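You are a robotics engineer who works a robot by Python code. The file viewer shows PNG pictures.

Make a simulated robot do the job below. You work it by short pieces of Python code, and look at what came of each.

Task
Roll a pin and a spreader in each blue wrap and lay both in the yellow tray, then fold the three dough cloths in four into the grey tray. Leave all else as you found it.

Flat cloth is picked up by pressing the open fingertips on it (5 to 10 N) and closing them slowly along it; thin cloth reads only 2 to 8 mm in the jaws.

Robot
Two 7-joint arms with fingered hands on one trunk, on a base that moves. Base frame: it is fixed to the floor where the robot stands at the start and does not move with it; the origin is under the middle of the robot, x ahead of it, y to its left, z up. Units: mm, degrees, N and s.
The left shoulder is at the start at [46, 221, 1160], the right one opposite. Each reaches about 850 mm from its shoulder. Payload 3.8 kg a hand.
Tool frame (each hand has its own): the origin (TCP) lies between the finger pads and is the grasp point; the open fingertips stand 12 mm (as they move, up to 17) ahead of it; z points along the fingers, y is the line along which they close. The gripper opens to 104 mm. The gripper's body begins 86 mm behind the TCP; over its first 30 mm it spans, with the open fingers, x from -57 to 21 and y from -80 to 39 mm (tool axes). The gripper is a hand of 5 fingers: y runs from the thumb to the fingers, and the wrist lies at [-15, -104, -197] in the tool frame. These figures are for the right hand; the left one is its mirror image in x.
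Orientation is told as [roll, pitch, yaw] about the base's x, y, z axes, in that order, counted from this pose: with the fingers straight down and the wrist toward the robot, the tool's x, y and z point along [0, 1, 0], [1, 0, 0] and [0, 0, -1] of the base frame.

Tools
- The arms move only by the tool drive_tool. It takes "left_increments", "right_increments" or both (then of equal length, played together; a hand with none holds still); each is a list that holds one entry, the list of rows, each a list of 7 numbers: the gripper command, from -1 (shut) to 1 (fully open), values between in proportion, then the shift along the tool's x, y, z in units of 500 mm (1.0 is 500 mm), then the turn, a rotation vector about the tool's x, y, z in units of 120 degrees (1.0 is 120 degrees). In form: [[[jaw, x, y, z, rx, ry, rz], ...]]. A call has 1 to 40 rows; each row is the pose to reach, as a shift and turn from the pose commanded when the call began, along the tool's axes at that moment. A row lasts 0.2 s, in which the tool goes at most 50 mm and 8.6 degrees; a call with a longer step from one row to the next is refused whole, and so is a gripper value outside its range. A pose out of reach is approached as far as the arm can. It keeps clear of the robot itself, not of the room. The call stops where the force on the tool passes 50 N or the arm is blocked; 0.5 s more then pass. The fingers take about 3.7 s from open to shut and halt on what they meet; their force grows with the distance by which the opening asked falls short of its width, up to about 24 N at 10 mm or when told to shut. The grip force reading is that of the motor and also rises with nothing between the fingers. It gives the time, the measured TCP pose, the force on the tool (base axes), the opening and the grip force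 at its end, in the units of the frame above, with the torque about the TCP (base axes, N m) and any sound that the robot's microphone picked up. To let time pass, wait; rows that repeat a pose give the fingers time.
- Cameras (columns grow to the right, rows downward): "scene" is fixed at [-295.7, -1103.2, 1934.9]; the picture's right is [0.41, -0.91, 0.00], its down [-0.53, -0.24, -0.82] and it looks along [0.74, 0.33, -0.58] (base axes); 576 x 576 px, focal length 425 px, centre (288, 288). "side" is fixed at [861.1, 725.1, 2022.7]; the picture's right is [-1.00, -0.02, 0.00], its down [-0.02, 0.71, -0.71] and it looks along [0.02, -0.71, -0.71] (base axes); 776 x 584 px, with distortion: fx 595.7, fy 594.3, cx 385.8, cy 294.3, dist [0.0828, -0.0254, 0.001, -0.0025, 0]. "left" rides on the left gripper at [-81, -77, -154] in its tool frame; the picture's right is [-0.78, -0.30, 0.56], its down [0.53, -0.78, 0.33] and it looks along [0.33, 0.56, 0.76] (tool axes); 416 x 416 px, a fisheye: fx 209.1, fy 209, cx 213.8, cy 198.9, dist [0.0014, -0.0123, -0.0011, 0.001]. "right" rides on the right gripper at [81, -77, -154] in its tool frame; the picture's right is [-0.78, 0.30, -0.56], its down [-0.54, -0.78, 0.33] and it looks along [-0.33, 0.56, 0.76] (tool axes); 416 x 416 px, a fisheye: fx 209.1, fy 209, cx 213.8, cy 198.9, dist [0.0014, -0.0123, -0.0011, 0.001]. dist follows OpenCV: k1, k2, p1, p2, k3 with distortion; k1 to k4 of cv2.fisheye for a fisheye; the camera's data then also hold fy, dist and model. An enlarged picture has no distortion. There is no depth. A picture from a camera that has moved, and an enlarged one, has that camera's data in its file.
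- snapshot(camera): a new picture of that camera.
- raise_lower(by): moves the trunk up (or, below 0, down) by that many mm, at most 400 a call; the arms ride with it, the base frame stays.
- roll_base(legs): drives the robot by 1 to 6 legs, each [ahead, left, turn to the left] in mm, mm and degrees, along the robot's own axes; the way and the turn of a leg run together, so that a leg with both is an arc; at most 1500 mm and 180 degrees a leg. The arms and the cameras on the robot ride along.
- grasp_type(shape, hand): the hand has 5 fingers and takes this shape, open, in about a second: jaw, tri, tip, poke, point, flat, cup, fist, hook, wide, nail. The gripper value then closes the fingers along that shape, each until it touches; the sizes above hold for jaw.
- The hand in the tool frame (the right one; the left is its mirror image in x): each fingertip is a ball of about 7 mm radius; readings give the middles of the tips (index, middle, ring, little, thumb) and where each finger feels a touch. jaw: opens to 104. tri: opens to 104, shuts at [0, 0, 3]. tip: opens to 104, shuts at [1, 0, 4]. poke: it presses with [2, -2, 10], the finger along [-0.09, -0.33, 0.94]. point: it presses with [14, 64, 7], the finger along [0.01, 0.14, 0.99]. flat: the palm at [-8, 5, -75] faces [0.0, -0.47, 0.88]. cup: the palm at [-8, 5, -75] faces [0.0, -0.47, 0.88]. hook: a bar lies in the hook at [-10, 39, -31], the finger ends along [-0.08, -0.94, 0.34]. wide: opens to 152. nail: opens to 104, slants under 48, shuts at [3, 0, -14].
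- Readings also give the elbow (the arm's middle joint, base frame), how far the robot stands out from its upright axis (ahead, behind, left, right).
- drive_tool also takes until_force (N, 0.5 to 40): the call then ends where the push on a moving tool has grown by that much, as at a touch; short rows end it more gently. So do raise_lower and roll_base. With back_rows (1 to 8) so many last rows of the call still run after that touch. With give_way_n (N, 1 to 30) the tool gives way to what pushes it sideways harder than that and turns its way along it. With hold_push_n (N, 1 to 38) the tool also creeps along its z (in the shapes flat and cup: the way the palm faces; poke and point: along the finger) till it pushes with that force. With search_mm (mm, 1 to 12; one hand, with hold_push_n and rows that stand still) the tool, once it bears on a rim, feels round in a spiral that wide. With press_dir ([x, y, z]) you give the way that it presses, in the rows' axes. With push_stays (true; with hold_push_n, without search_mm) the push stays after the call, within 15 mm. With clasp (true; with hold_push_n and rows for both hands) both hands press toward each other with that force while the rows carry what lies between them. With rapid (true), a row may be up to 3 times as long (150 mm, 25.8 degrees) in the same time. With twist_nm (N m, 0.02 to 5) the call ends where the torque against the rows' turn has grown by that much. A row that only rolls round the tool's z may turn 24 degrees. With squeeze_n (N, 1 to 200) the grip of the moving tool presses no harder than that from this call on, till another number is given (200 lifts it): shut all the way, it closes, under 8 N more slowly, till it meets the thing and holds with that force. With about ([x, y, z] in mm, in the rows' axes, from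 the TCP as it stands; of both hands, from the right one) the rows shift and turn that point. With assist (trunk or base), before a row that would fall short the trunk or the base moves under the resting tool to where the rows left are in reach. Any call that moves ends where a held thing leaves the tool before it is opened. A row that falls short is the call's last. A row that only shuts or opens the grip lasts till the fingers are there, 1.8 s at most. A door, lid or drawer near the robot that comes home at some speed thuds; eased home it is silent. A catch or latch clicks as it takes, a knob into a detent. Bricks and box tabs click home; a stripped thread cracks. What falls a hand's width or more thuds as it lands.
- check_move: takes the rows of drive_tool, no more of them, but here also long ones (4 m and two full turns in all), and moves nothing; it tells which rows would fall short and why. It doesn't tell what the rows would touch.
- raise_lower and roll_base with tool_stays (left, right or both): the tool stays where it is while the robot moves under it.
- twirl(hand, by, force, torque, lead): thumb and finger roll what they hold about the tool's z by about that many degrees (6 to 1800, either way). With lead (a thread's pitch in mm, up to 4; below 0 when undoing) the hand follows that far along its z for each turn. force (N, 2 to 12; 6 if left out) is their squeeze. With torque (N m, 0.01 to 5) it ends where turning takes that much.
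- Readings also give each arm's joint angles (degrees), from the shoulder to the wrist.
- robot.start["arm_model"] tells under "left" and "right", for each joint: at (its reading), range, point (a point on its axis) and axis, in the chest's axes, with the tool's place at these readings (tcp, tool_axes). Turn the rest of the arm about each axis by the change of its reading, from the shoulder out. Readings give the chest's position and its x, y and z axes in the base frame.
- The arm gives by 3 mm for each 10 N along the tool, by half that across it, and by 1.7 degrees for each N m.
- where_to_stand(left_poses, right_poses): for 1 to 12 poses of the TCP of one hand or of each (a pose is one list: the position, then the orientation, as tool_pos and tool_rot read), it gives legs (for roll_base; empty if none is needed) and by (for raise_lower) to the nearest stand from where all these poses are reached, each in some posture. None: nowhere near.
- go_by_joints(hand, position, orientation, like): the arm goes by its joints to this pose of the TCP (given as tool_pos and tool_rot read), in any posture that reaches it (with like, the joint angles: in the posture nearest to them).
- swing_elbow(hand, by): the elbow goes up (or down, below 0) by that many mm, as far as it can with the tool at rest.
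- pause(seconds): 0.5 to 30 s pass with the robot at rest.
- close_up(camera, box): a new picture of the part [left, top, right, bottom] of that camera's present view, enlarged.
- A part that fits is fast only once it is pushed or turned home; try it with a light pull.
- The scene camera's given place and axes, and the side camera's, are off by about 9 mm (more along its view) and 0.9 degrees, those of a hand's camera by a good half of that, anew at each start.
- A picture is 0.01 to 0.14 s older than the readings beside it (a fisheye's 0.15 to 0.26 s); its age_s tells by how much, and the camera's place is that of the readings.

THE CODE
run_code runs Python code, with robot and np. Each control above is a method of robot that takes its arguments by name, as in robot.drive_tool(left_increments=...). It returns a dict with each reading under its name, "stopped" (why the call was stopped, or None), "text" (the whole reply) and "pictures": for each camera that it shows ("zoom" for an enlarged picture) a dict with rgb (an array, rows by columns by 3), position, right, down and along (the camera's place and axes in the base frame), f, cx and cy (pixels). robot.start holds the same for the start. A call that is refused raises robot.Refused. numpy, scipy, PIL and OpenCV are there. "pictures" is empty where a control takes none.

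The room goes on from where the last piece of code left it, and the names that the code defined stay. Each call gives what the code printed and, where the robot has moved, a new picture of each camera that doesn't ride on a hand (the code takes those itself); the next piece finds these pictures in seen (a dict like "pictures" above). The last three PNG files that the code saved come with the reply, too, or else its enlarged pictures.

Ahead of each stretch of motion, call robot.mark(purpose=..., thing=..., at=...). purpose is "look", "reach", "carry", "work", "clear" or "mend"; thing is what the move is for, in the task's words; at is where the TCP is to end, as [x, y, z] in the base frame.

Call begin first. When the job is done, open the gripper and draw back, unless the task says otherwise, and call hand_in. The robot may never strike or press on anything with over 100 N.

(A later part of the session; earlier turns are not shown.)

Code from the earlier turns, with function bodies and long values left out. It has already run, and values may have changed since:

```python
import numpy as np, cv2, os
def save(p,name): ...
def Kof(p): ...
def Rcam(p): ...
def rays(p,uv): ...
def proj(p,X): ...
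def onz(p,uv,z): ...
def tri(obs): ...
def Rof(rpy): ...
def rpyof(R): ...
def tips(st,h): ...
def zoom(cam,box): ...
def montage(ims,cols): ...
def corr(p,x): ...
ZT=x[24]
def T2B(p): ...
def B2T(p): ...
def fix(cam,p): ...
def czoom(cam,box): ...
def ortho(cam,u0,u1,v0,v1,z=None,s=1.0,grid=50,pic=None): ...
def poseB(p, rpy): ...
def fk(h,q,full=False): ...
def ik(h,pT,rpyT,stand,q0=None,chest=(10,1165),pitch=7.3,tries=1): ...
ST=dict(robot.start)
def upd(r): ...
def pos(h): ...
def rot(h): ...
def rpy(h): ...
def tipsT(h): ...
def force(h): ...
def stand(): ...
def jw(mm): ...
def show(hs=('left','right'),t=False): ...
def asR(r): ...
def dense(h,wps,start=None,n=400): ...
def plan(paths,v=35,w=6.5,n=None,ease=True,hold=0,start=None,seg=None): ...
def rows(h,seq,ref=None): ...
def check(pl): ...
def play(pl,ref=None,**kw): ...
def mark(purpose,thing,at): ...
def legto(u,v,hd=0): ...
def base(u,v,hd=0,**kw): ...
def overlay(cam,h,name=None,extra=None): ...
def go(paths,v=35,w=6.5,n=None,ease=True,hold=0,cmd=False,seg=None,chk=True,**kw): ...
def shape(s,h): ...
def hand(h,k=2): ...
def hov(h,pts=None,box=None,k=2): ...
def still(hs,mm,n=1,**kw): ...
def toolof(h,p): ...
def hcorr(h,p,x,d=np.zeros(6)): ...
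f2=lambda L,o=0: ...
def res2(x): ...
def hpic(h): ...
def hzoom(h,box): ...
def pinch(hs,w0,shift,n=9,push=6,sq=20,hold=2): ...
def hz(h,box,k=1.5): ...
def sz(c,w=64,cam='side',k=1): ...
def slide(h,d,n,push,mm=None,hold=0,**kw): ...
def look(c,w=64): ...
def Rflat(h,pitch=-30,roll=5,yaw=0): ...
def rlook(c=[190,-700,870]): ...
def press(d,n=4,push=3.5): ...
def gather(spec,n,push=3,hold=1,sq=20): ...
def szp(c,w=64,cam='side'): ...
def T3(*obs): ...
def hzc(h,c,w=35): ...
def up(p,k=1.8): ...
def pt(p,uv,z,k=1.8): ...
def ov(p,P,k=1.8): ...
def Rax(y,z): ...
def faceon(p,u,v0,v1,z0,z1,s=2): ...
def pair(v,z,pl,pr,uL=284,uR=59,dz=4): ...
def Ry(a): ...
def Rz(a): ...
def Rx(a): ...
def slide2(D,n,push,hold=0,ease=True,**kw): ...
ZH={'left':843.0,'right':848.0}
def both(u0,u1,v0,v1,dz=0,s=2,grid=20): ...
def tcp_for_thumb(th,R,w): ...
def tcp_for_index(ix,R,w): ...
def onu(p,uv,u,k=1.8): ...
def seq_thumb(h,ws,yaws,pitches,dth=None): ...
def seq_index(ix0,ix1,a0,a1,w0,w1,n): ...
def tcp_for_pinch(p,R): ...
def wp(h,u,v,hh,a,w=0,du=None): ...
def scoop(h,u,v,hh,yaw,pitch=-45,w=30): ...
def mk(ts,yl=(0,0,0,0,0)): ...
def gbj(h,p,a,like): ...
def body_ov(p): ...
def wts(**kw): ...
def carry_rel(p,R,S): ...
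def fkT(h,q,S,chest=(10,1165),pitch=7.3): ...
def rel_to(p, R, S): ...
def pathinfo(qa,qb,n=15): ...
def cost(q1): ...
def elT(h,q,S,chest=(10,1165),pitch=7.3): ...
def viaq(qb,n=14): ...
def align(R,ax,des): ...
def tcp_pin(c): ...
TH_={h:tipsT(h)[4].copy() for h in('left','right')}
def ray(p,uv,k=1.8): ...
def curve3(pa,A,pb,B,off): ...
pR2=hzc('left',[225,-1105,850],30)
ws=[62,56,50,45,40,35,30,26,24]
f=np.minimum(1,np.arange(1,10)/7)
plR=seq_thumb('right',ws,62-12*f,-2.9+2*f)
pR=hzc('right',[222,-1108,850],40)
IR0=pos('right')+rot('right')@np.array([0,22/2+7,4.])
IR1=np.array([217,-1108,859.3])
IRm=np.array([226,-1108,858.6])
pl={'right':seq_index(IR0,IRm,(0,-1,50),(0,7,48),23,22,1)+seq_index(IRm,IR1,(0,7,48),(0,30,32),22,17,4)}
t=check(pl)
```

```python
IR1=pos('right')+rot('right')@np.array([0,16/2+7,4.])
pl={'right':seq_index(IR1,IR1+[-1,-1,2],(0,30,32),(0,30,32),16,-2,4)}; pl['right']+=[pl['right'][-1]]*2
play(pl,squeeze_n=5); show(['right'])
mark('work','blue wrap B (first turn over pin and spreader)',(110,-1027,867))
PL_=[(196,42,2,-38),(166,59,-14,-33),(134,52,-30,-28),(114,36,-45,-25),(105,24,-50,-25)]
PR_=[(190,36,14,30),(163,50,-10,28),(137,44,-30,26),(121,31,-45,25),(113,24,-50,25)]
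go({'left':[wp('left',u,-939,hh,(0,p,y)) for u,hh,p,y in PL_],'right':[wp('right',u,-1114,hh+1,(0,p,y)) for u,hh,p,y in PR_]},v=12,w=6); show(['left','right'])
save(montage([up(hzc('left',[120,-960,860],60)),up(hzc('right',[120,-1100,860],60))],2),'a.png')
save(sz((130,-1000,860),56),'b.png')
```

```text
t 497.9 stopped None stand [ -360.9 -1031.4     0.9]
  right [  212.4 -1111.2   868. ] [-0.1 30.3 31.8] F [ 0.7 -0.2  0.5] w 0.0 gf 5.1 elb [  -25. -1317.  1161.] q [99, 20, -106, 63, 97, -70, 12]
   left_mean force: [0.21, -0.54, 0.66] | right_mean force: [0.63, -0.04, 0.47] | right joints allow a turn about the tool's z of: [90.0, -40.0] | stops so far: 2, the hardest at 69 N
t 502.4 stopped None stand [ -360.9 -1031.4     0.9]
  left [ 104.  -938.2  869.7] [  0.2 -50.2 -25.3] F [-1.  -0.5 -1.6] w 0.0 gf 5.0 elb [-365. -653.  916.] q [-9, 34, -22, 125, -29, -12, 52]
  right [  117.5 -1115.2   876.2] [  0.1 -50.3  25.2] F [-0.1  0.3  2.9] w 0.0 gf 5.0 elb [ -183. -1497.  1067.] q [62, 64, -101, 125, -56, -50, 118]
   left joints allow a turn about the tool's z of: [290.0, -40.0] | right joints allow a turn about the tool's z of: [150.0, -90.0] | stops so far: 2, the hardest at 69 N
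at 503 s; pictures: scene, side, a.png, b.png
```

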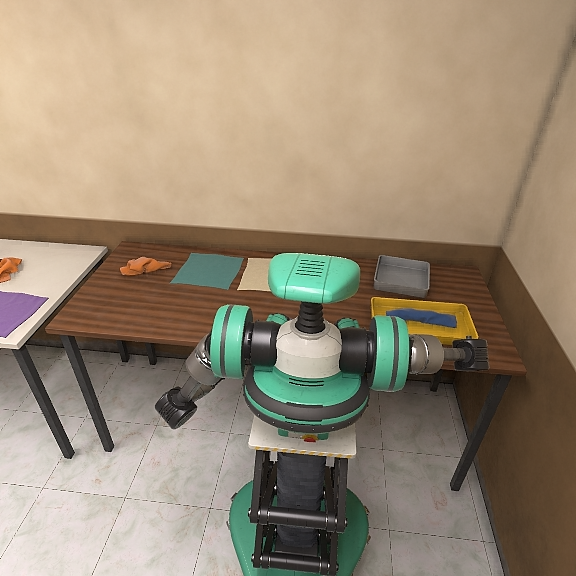

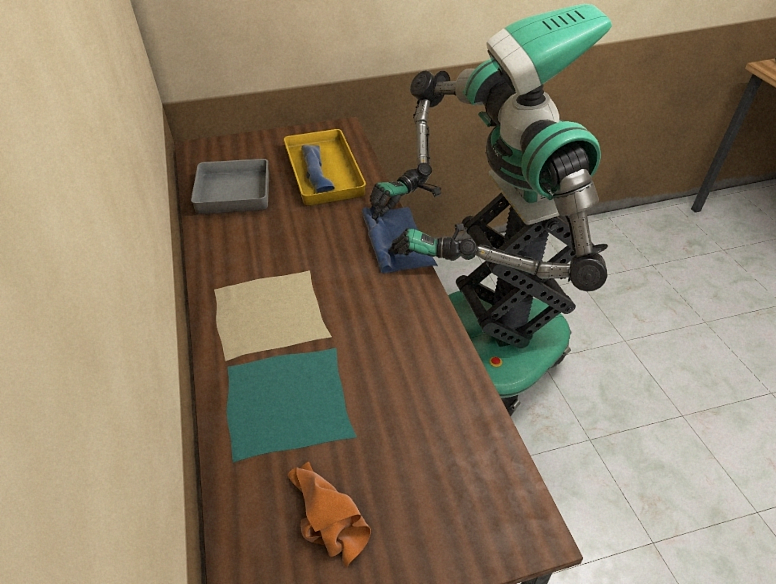

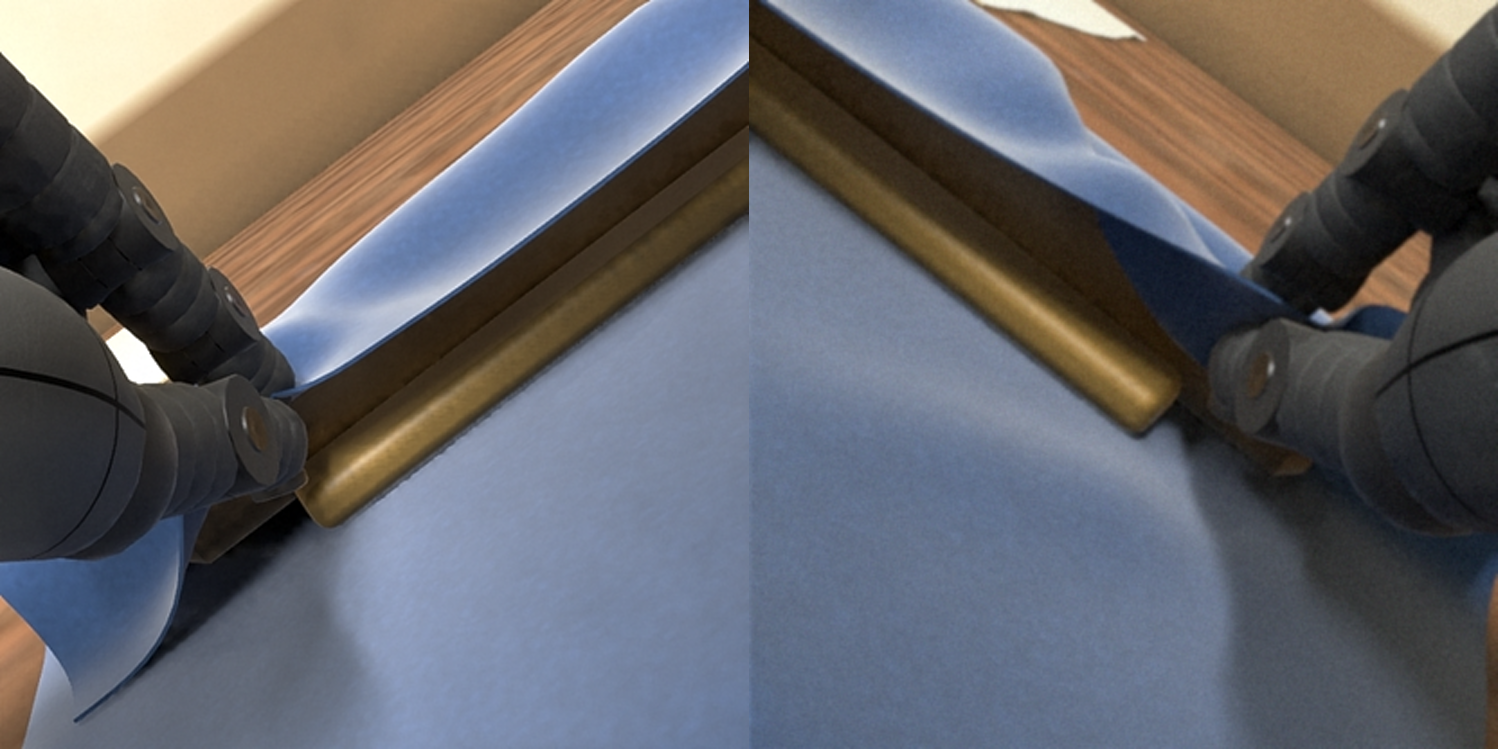

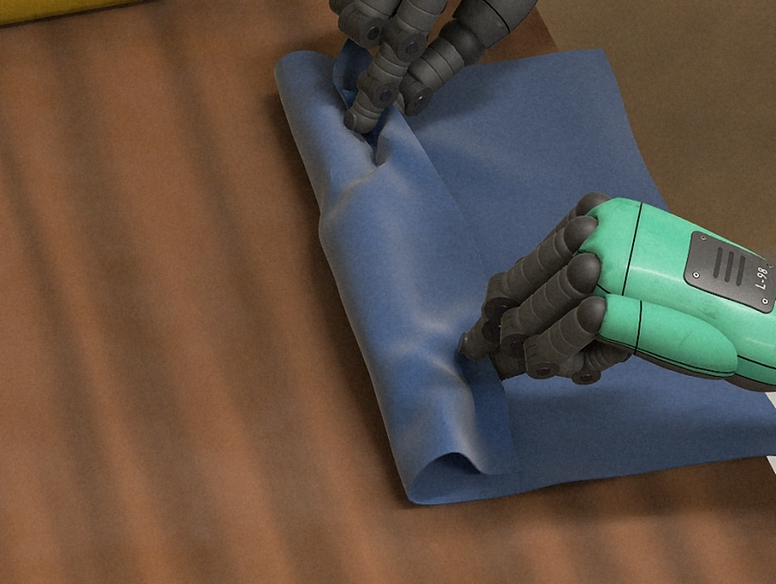

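```python
mark('clear','blue wrap B (first turn)',(40,-906,880))
go({'left':[wp('left',100,-938,23,(0,-50,-25),18)],'right':[wp('right',106,-1116,26,(0,-50,25),18)]},n=4,ease=False)
go({'left':[wp('left',78,-926,26,(0,-50,-28),22),wp('left',40,-906,36,(0,-47,-38),28)],'right':[wp('right',82,-1126,28,(0,-50,28),22),wp('right',40,-1144,37,(0,-47,38),28)]},v=16); show(['left','right'])
pL=hzc('left',[60,-946,850],80); pR=hzc('right',[60,-1106,850],80)
save(montage([up(pL),up(pR)],2),'a.png')
save(sz((90,-1000,860),64),'b.png')
save(ortho('side',-60,260,-1230,-830,z=ZT+2,s=2,grid=20),'c.png')
```

```text
t 506.7 stopped None stand [ -360.9 -1031.4     0.9]
  left [  38.  -905.   881.6] [ -0.2 -47.  -37.6] F [-0.7 -0.7 -0.8] w 26.2 gf 0.1 elb [-390. -576.  997.] q [-24, 54, -9, 134, -21, 0, 58]
  right [   44.9 -1145.5   888.6] [  0.6 -47.   37.6] F [0.3 0.6 0.1] w 25.1 gf 0.0 elb [ -256. -1535.  1116.] q [61, 82, -102, 135, -77, -33, 134]
   left joints allow a turn about the tool's z of: [250.0, -70.0] | right joints allow a turn about the tool's z of: [60.0, -30.0] | stops so far: 2, the hardest at 69 N
at 507 s; pictures: scene, side, a.png, b.png, c.png
```

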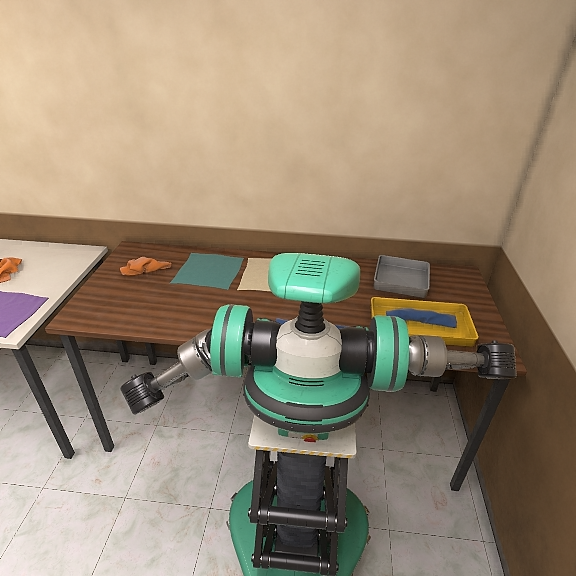

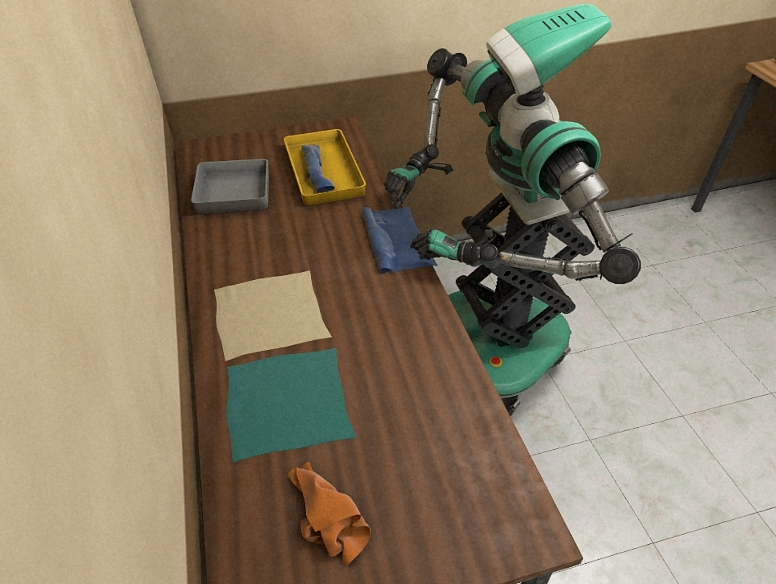

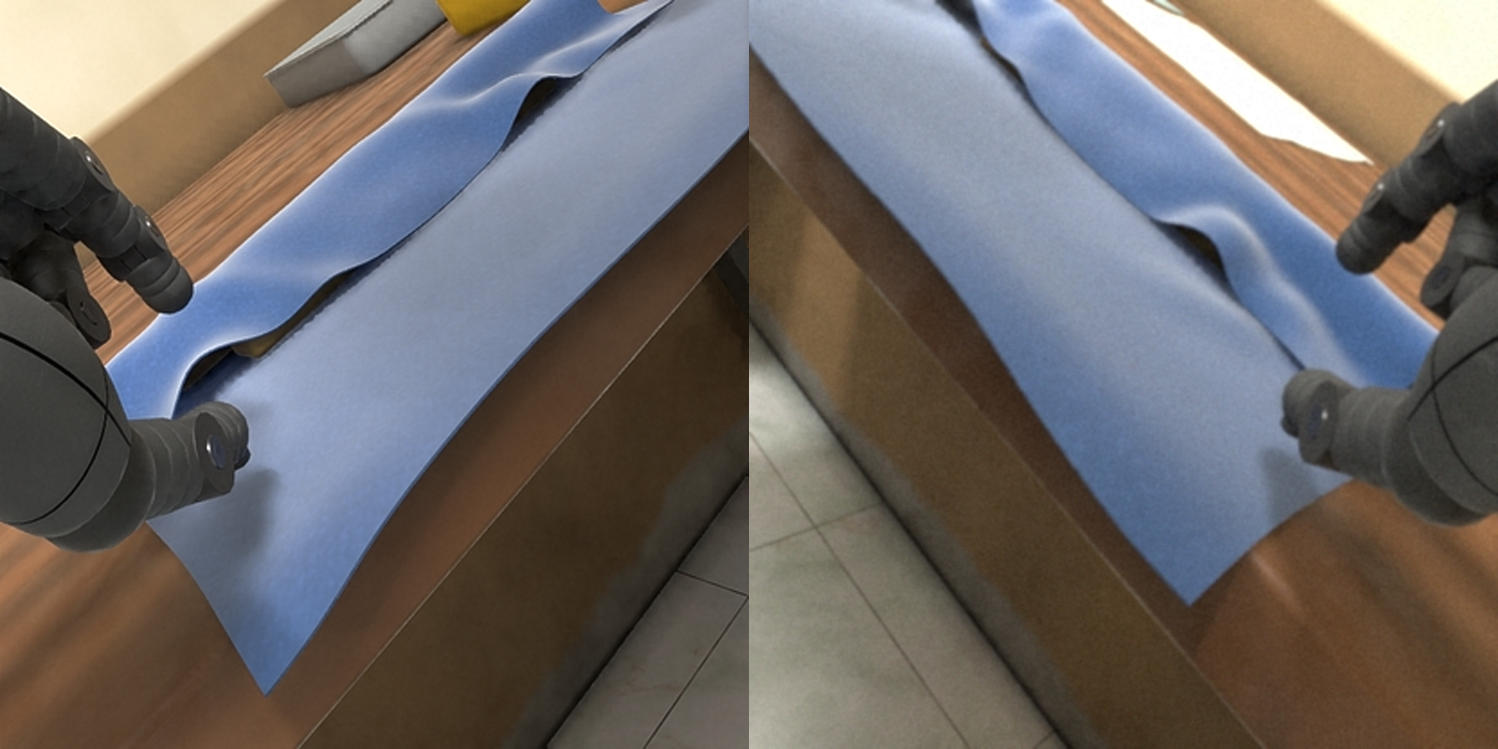

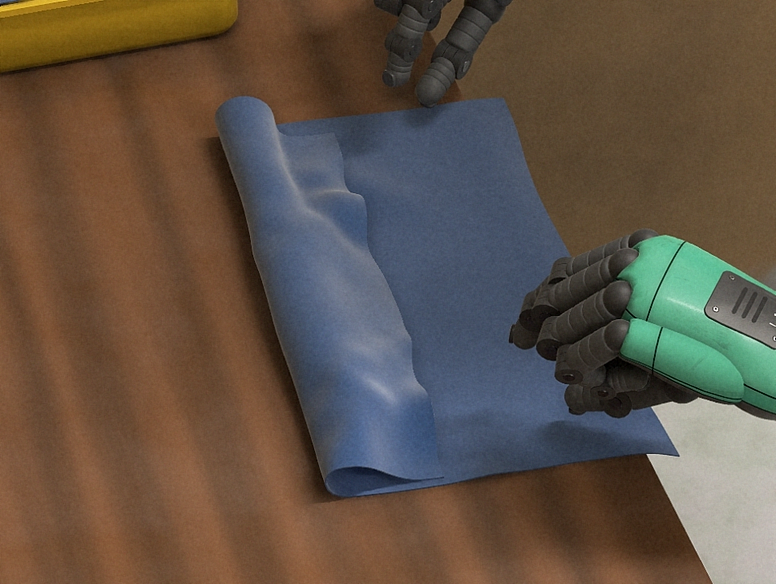

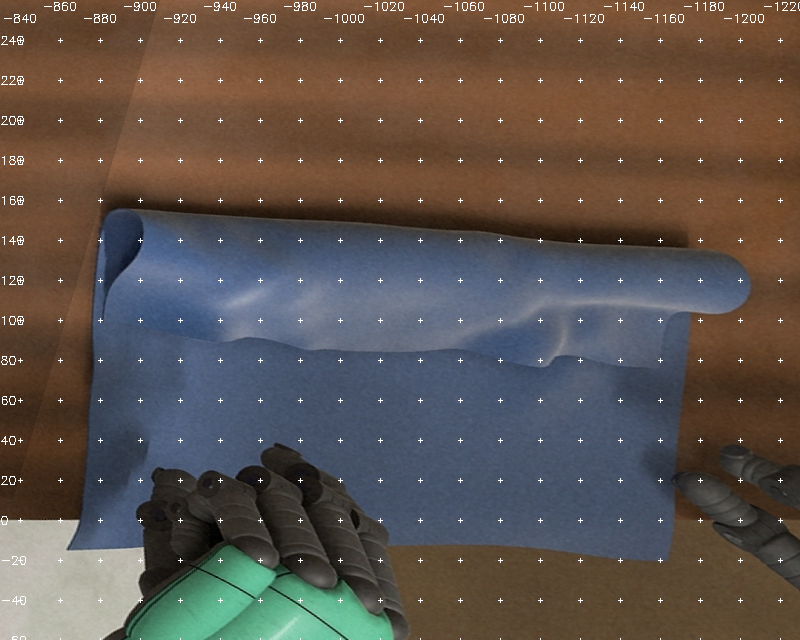

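```python
for u in(-18,-22): print('L',onu(pL,(265,694),u).ravel(),onu(pL,(330,610),u+3).ravel(),onu(pL,(400,505),u+6).ravel(),onu(pL,(500,385),u+8).ravel())
for u in(-14,-18): print('R',onu(pR,(440,604),u).ravel(),onu(pR,(370,520),u+2).ravel(),onu(pR,(290,420),u+4).ravel())
print('side edges L',pt(pL,(190,570),842).ravel(),pt(pL,(150,525),842).ravel(),' R',pt(pR,(505,545),850).ravel(),pt(pR,(600,485),850).ravel())
print('table edge R',pt(pR,(460,612),849).ravel(),'L',pt(pL,(215,640),840).ravel())
ps=szp((-15,-870,842),24); ps2=szp((-15,-1165,842),24)
save(montage([ps['rgb'],ps2['rgb']],2),'a.png')
```

```text
L [ -18. -869.  843.] [ -15. -886.  843.] [ -12. -909.  844.] [ -10. -942.  845.]
L [ -22. -868.  846.] [ -19. -885.  845.] [ -16. -908.  847.] [ -14. -940.  847.]
R [  -14. -1167.   848.] [  -12. -1147.   847.] [  -10. -1122.   847.]
R [  -18. -1167.   851.] [  -16. -1148.   850.] [  -14. -1124.   850.]
side edges L [  34. -875.  842.] [  68. -876.  842.]  R [    9. -1166.   850.] [   59. -1170.   850.]
table edge R [  -13. -1170.   849.] L [   9. -869.  840.]
at 507 s; pictures: a.png
```

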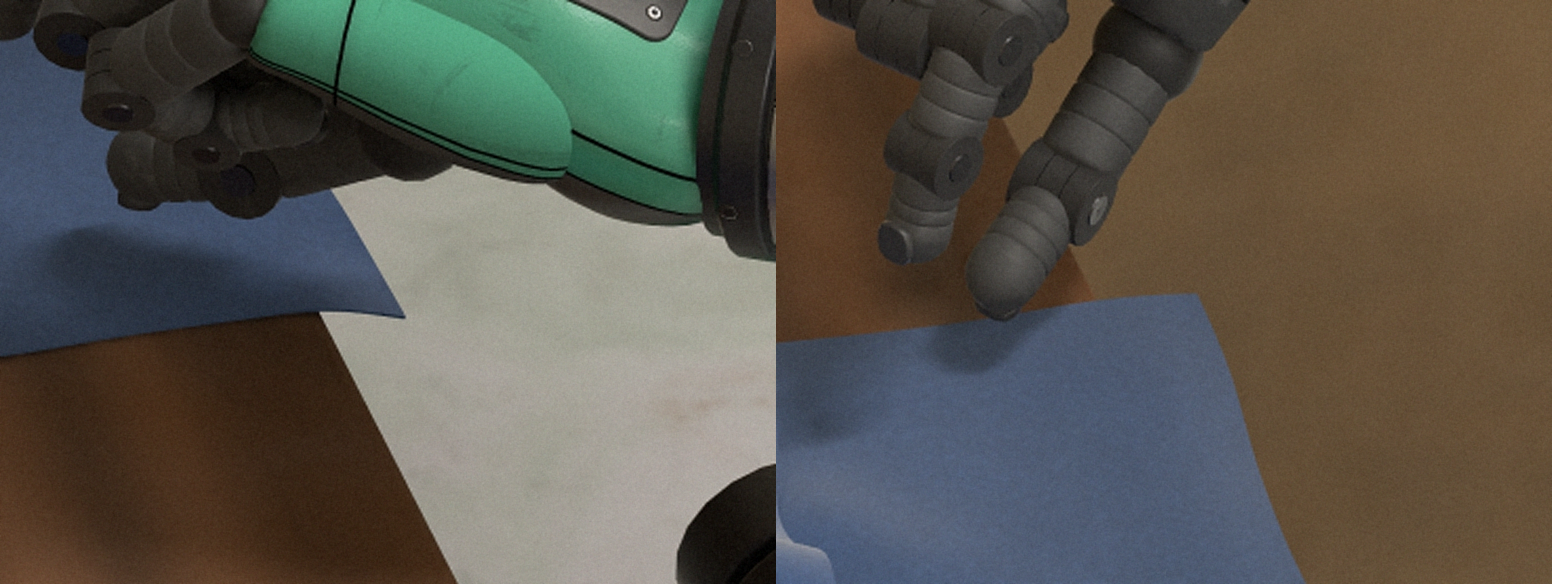

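```python
R0L=Rof((0,-45,-42)); R0R=Rof((0,-45,42))
def wt(h,u,v,hh,R,w): return (tcp_for_thumb((u,v,ZH[h]+hh),R,w),R,w)
mark('reach','blue wrap B (near corners)',wt('left',-10,-883,-11,R0L,28)[0])
A={'left':[wt('left',-24,-876,16,R0L,29),wt('left',-33,-874,-9,R0L,29),wt('left',-11,-883,-12,R0L,28)],
   'right':[wt('right',-22,-1160,16,R0R,29),wt('right',-32,-1162,-8,R0R,29),wt('right',-5,-1154,-10,R0R,28)]}
go(A,v=14); show(['left','right']); print(tipsT('left')[[0,4]].round(0),tipsT('right')[[0,4]].round(0))
save(montage([up(hzc('left',[-8,-885,842],40)),up(hzc('right',[-3,-1152,849],40))],2),'a.png')
save(montage([sz((-10,-880,842),24),sz((-10,-1160,842),24)],2),'b.png')
```

```text
t 509.4 stopped None stand [ -360.9 -1031.4     0.9]
  left [  -0.8 -891.1  847.6] [ -0.1 -45.3 -42.4] F [-0.8 -0.4 -1.3] w 27.9 gf 0.1 elb [-418. -576. 1012.] q [-35, 54, -3, 132, -22, 10, 56]
  right [    4.5 -1145.7   855.2] [ -0.3 -45.1  42. ] F [ 0.4 -0.  -0.1] w 26.2 gf 0.1 elb [ -265. -1536.  1114.] q [55, 83, -104, 134, -88, -34, 139]
   left joints allow a turn about the tool's z of: [210.0, -60.0] | right joints allow a turn about the tool's z of: [60.0, -30.0] | stops so far: 2, the hardest at 69 N
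[[  12. -903.  860.]
 [ -11. -883.  830.]] [[   18. -1134.   867.]
 [   -5. -1155.   837.]]
at 509 s; pictures: scene, side, a.png, b.png
```

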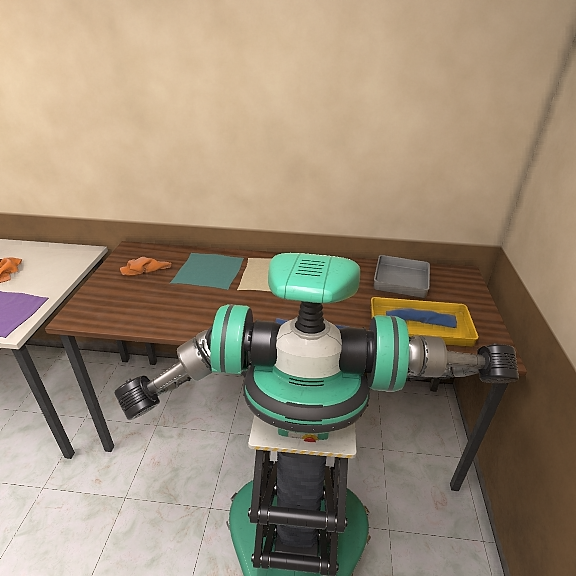

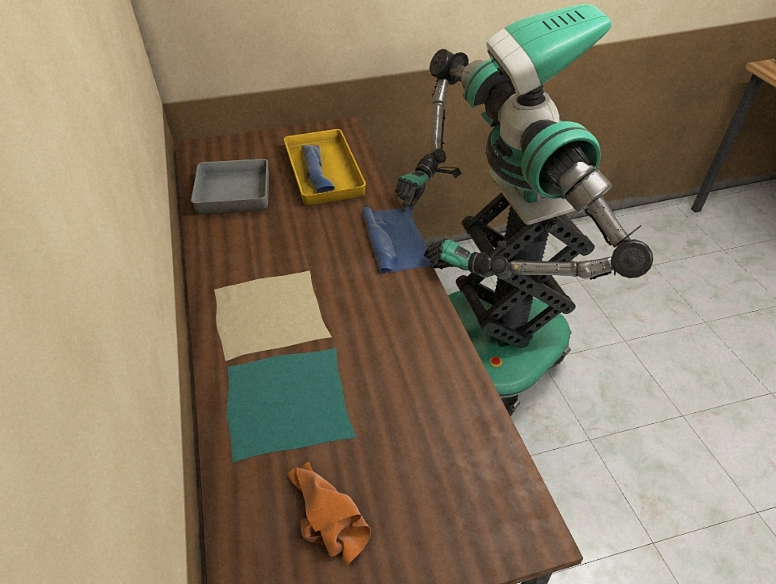

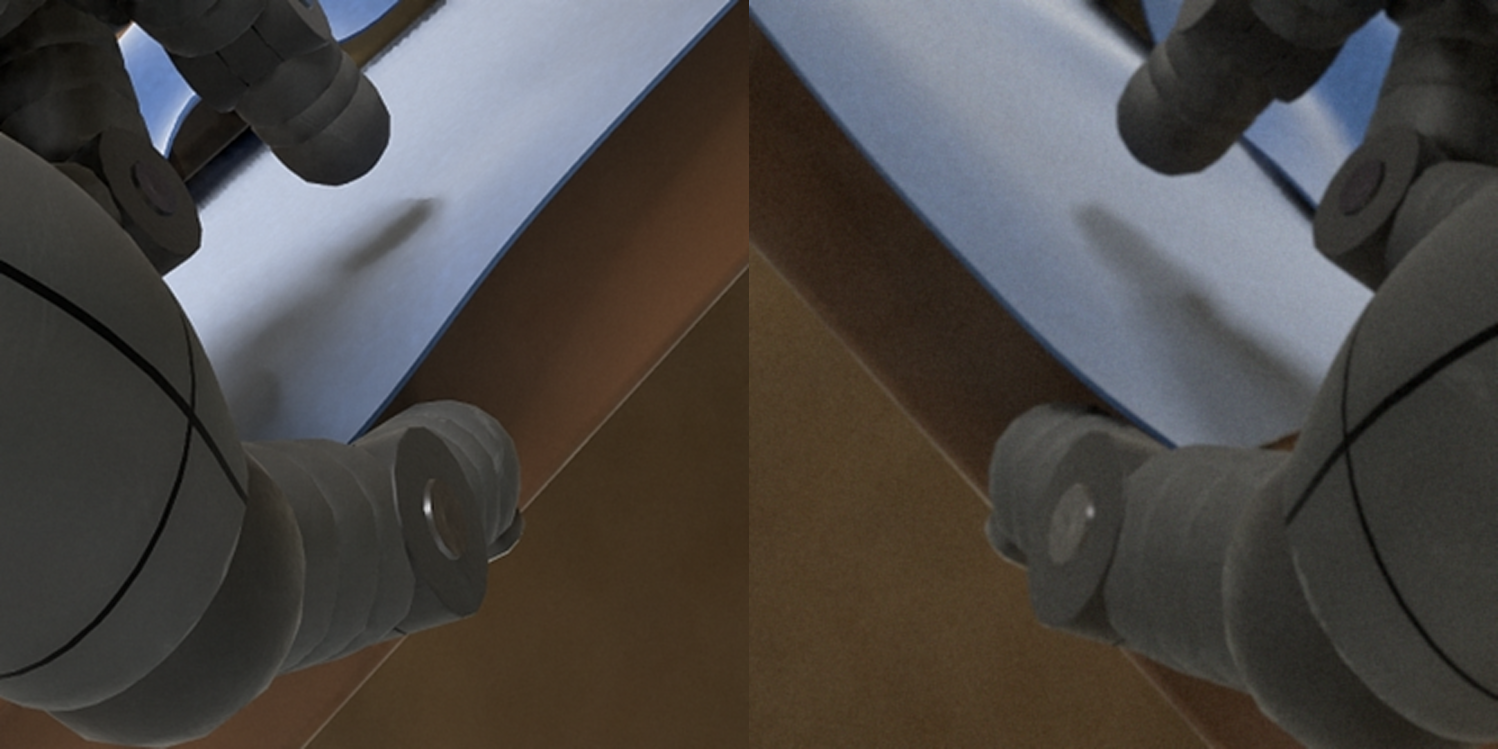

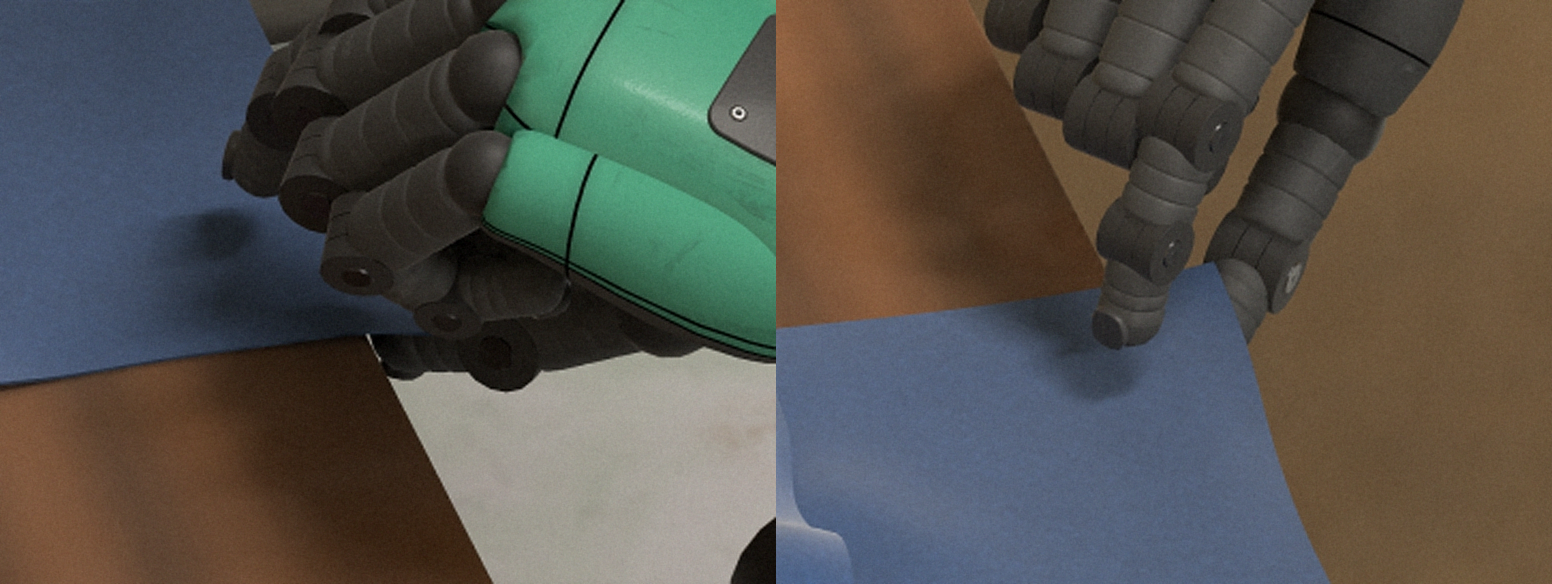

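```python
A={'left':[wt('left',-11,-883,-2,R0L,17),wt('left',-9,-884,5,R0L,0)],'right':[wt('right',-5,-1154,0,R0R,17),wt('right',-4,-1153,6,R0R,0)]}
go(A,n=6,ease=False,hold=2,squeeze_n=5); show(['left','right'])
ims=[up(hzc('left',pos('left'),45)),up(hzc('right',pos('right'),45))]
save(montage(ims,2),'a.png')
def mk(ts,yl=(0,0,0,0,0,0)):
    UL=[(3,38),(35,80),(88,100),(142,88),(177,55),(187,18)]; UR=[(2,38),(32,77),(82,95),(133,83),(165,52),(175,18)]
    return {'left':[wp('left',u,-888,hh,Ry(t)@Rof((0,-45,-42+y))) for (u,hh),t,y in zip(UL,ts,yl)],'right':[wp('right',u,-1151,hh+1,Ry(t)@Rof((0,-45,42-y))) for (u,hh),t,y in zip(UR,ts,yl)]}
def chk_tail(A,tailL,v=18,w=4.5):
    pl=plan(A,v=v,w=w); idx=np.unique(np.linspace(0,len(pl['left'])-1,30).round().astype(int))
    L=[pl['left'][i] for i in idx]+tailL; R=[pl['right'][i] for i in idx]+[pl['right'][-1]]*len(tailL)
    return robot.check_move(left_increments=[rows('left',L)],right_increments=[rows('right',R)])['text'].split('\n')[0][:200]
tl=[(np.array([215,-880,920.]),Rof((0,10,-40)),-1.0),(np.array([225,-880,900.]),Rof((0,-3,-70)),-1.0),(np.array([200,-800,900.]),Rof((0,0,0)),-1.0)]
for ts,yl in [((9,9,12,40,70,84),(0,4,8,8,4,0)),((9,28,50,70,80,88),(0,)*6),((12,35,55,70,80,86),(0,-8,-8,-4,0,0)),((9,20,40,60,78,86),(0,)*6),((15,35,55,70,80,86),(8,15,15,10,5,0))]:
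    print(ts,yl,chk_tail(mk(ts,yl),tl))
```

```text
t 511.5 stopped None stand [ -360.9 -1031.4     0.9]
  left [  -6.8 -885.9  855.3] [  0.4 -44.9 -42.2] F [-0.9 -0.7 -0.5] w 0.0 gf 5.4 elb [-427. -574. 1021.] q [-39, 54, 1, 134, -21, 10, 56]
  right [   -1.3 -1150.8   860.5] [ -0.3 -45.1  42.5] F [ 0.4  0.5 -0.1] w 0.0 gf 4.7 elb [ -274. -1539.  1122.] q [55, 86, -104, 136, -91, -33, 141]
   left_mean force: [-0.48, -0.97, -0.75] | right_mean force: [0.13, 0.6, -0.03] | left joints allow a turn about the tool's z of: [200.0, -50.0] | right joints allow a turn about the tool's z of: [40.0, -30.0] | stops so far: 2, the hardest at 69 N
(9, 9, 12, 40, 70, 84) (0, 4, 8, 8, 4, 0) every row is in reach
(9, 28, 50, 70, 80, 88) (0, 0, 0, 0, 0, 0) every row is in reach
(12, 35, 55, 70, 80, 86) (0, -8, -8, -4, 0, 0) right hand would fall short: row 21, 22, 23, 24, 25, 26 (row 21: joint 1, 2 at its end (1 is at the shoulder); short by 14.0 mm and 2.0 degrees; another posture of the arm reaches the last pose; with 
(9, 20, 40, 60, 78, 86) (0, 0, 0, 0, 0, 0) every row is in reach
(15, 35, 55, 70, 80, 86) (8, 15, 15, 10, 5, 0) left hand would fall short: row 6, 7, 8, 9, 10 (row 6: joint 4 at its end (1 is at the shoulder); short by 10.0 mm and 4.0 degrees; another posture of the arm reaches the last pose; with assist the ro
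at 513 s; pictures: scene, side, a.png
```

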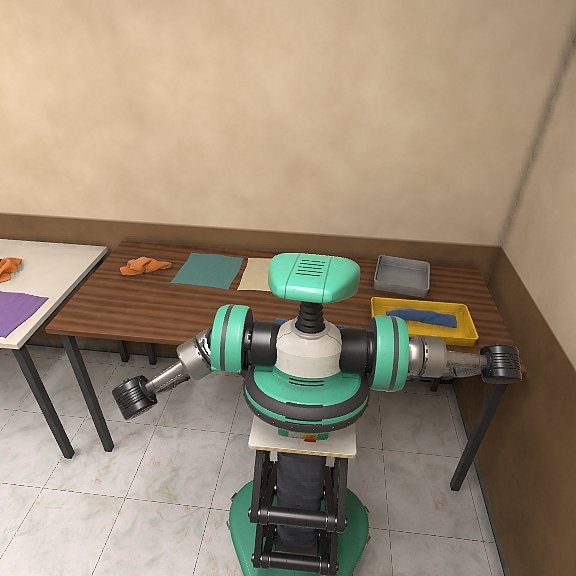

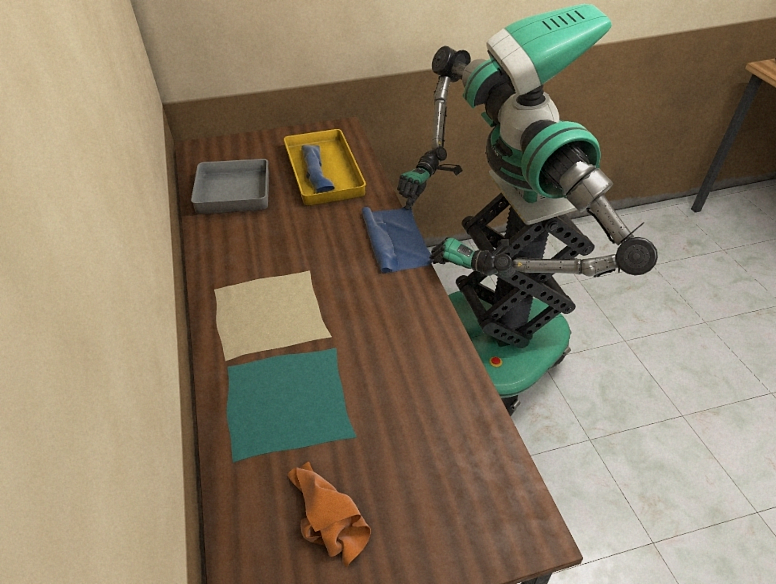

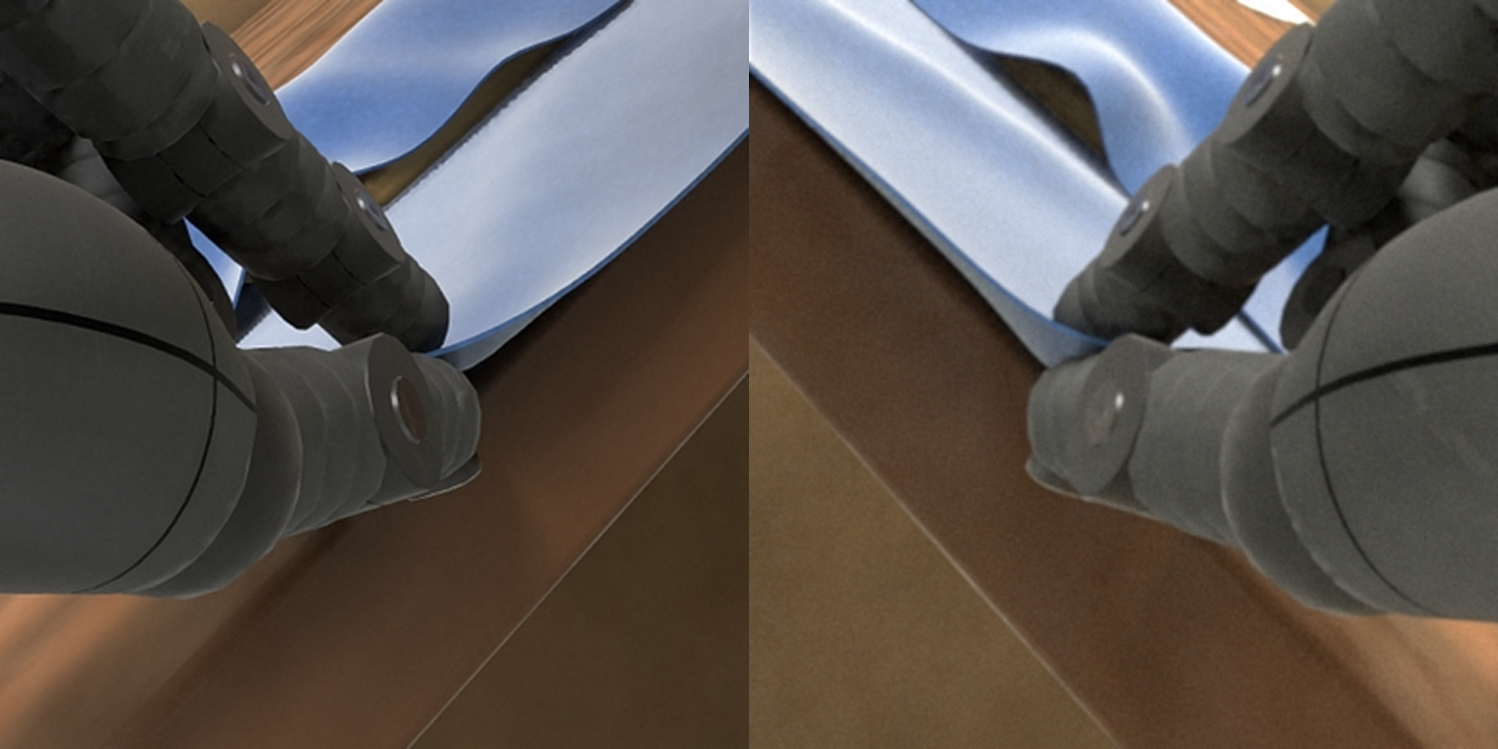

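```python
def simq(h,pl):
    q=np.array(ST[h+'_joint angles'],float); S=stand(); out=[]
    for p,R,_ in pl[h]:
        e,q,el=ik(h,p,R,S,q); out.append(q)
    return out
best=None
for ts in [(9,28,50,70,80,86),(9,20,40,60,78,86)]:
    qs=simq('left',plan(mk(ts),v=18,w=4.5)); print(ts,qs[len(qs)//3],qs[-1])
    if best is None and qs[-1][5]<0: best=ts
best=best or (9,20,40,60,78,86)
mark('work','blue wrap B (second turn)',(200,-1020,862))
go(mk(best),v=18,w=4.5); show(['left','right'])
save(montage([up(hzc('left',[160,-930,860],60)),up(hzc('right',[150,-1110,860],60))],2),'a.png')
save(sz((140,-1000,860),56),'b.png')
```

```text
(9, 28, 50, 70, 80, 86) [-60.  91.  47. 136.  80. -15.  17.] [-63. 144.  39.  78. 161. -47.  -4.]
(9, 20, 40, 60, 78, 86) [-59.  93.  47. 135.  78. -13.  18.] [-63. 144.  39.  78. 161. -47.  -4.]
t 519.5 stopped None stand [ -360.9 -1031.4     0.9]
  left [ 189.4 -886.5  862. ] [-49.6  28.3 -32.7] F [-0.5 -2.5  0.2] w 0.0 gf 4.9 elb [ -82. -699. 1029.] q [63, 25, -42, 49, 89, -89, 5]
  right [  185.2 -1152.5   867.6] [49.5 28.4 32.4] F [0.6 2.3 0.6] w 0.0 gf 4.2 elb [  -71. -1397.  1082.] q [77, 36, -79, 57, 120, -74, 7]
   left joints allow a turn about the tool's z of: [30.0, -80.0] | right joints allow a turn about the tool's z of: [80.0, -40.0] | stops so far: 2, the hardest at 69 N
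at 520 s; pictures: scene, side, a.png, b.png
```

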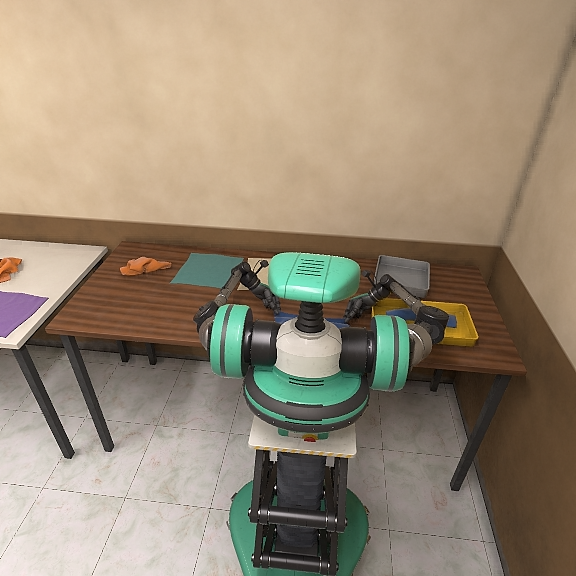

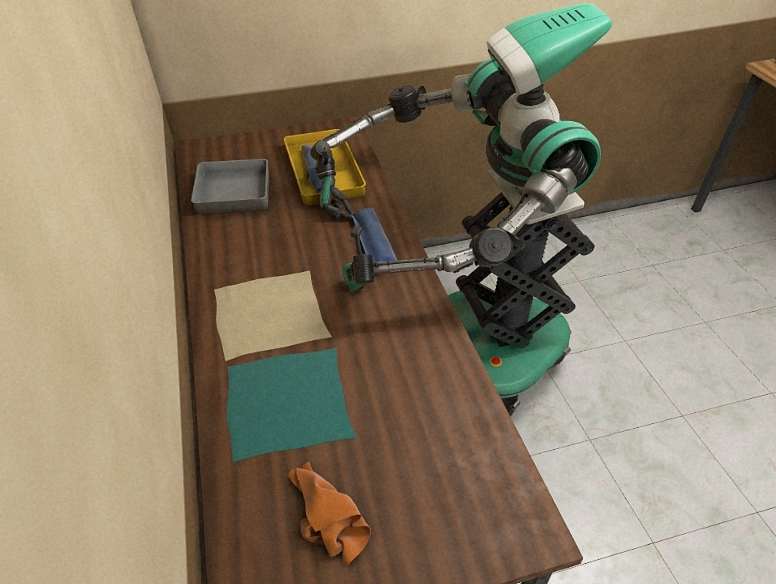

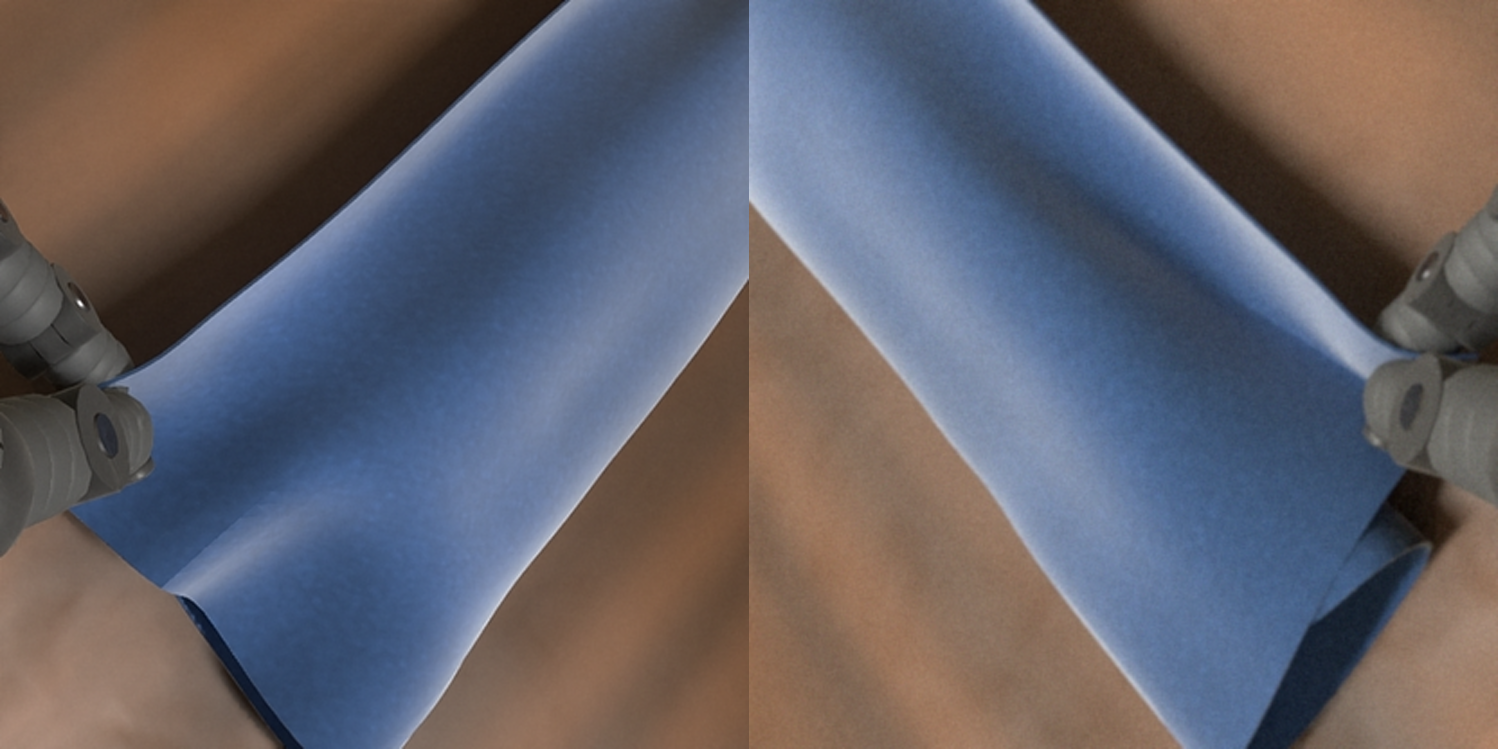

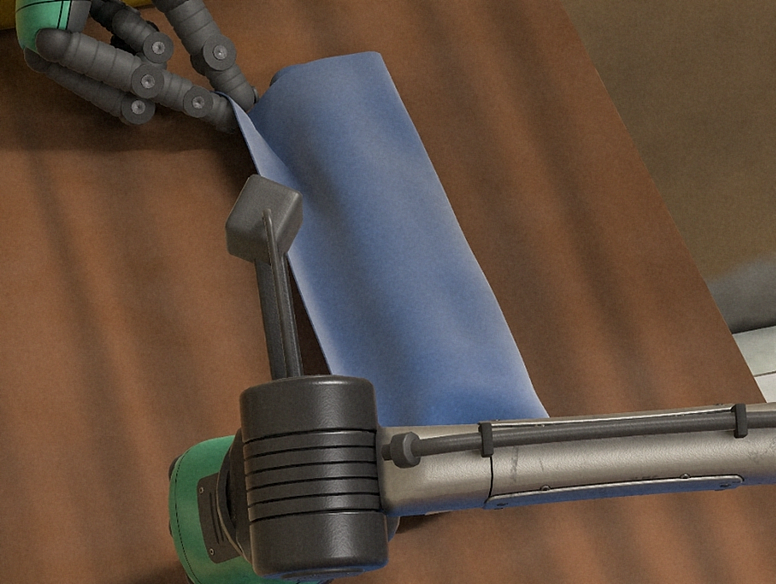

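```python
A={'left':[wp('left',208,-890,17,Ry(79)@R0L)],'right':[wp('right',196,-1149,18,Ry(80)@R0R)]}
go(A,v=6); show(['left','right'])
ims=[up(hzc('left',[160,-930,860],60)),up(hzc('right',[150,-1110,860],60))]
save(montage(ims,2),'a.png')
save(sz((140,-1000,860),56),'b.png')
```

```text
t 521.2 stopped None stand [ -360.9 -1031.3     0.9]
  left [ 211.5 -888.1  861.6] [-45.   22.6 -30.8] F [-0.3 -0.5  0.4] w 0.0 gf 5.2 elb [ -80. -702. 1032.] q [64, 24, -42, 49, 87, -85, 1]
  right [  206.3 -1150.3   868.1] [45.8 23.2 30.8] F [0.7 0.8 0.3] w 0.0 gf 5.0 elb [  -68. -1392.  1082.] q [77, 36, -78, 56, 118, -70, 4]
   left joints allow a turn about the tool's z of: [20.0, -80.0] | right joints allow a turn about the tool's z of: [80.0, -30.0] | stops so far: 2, the hardest at 69 N
at 521 s; pictures: scene, side, a.png, b.png
```

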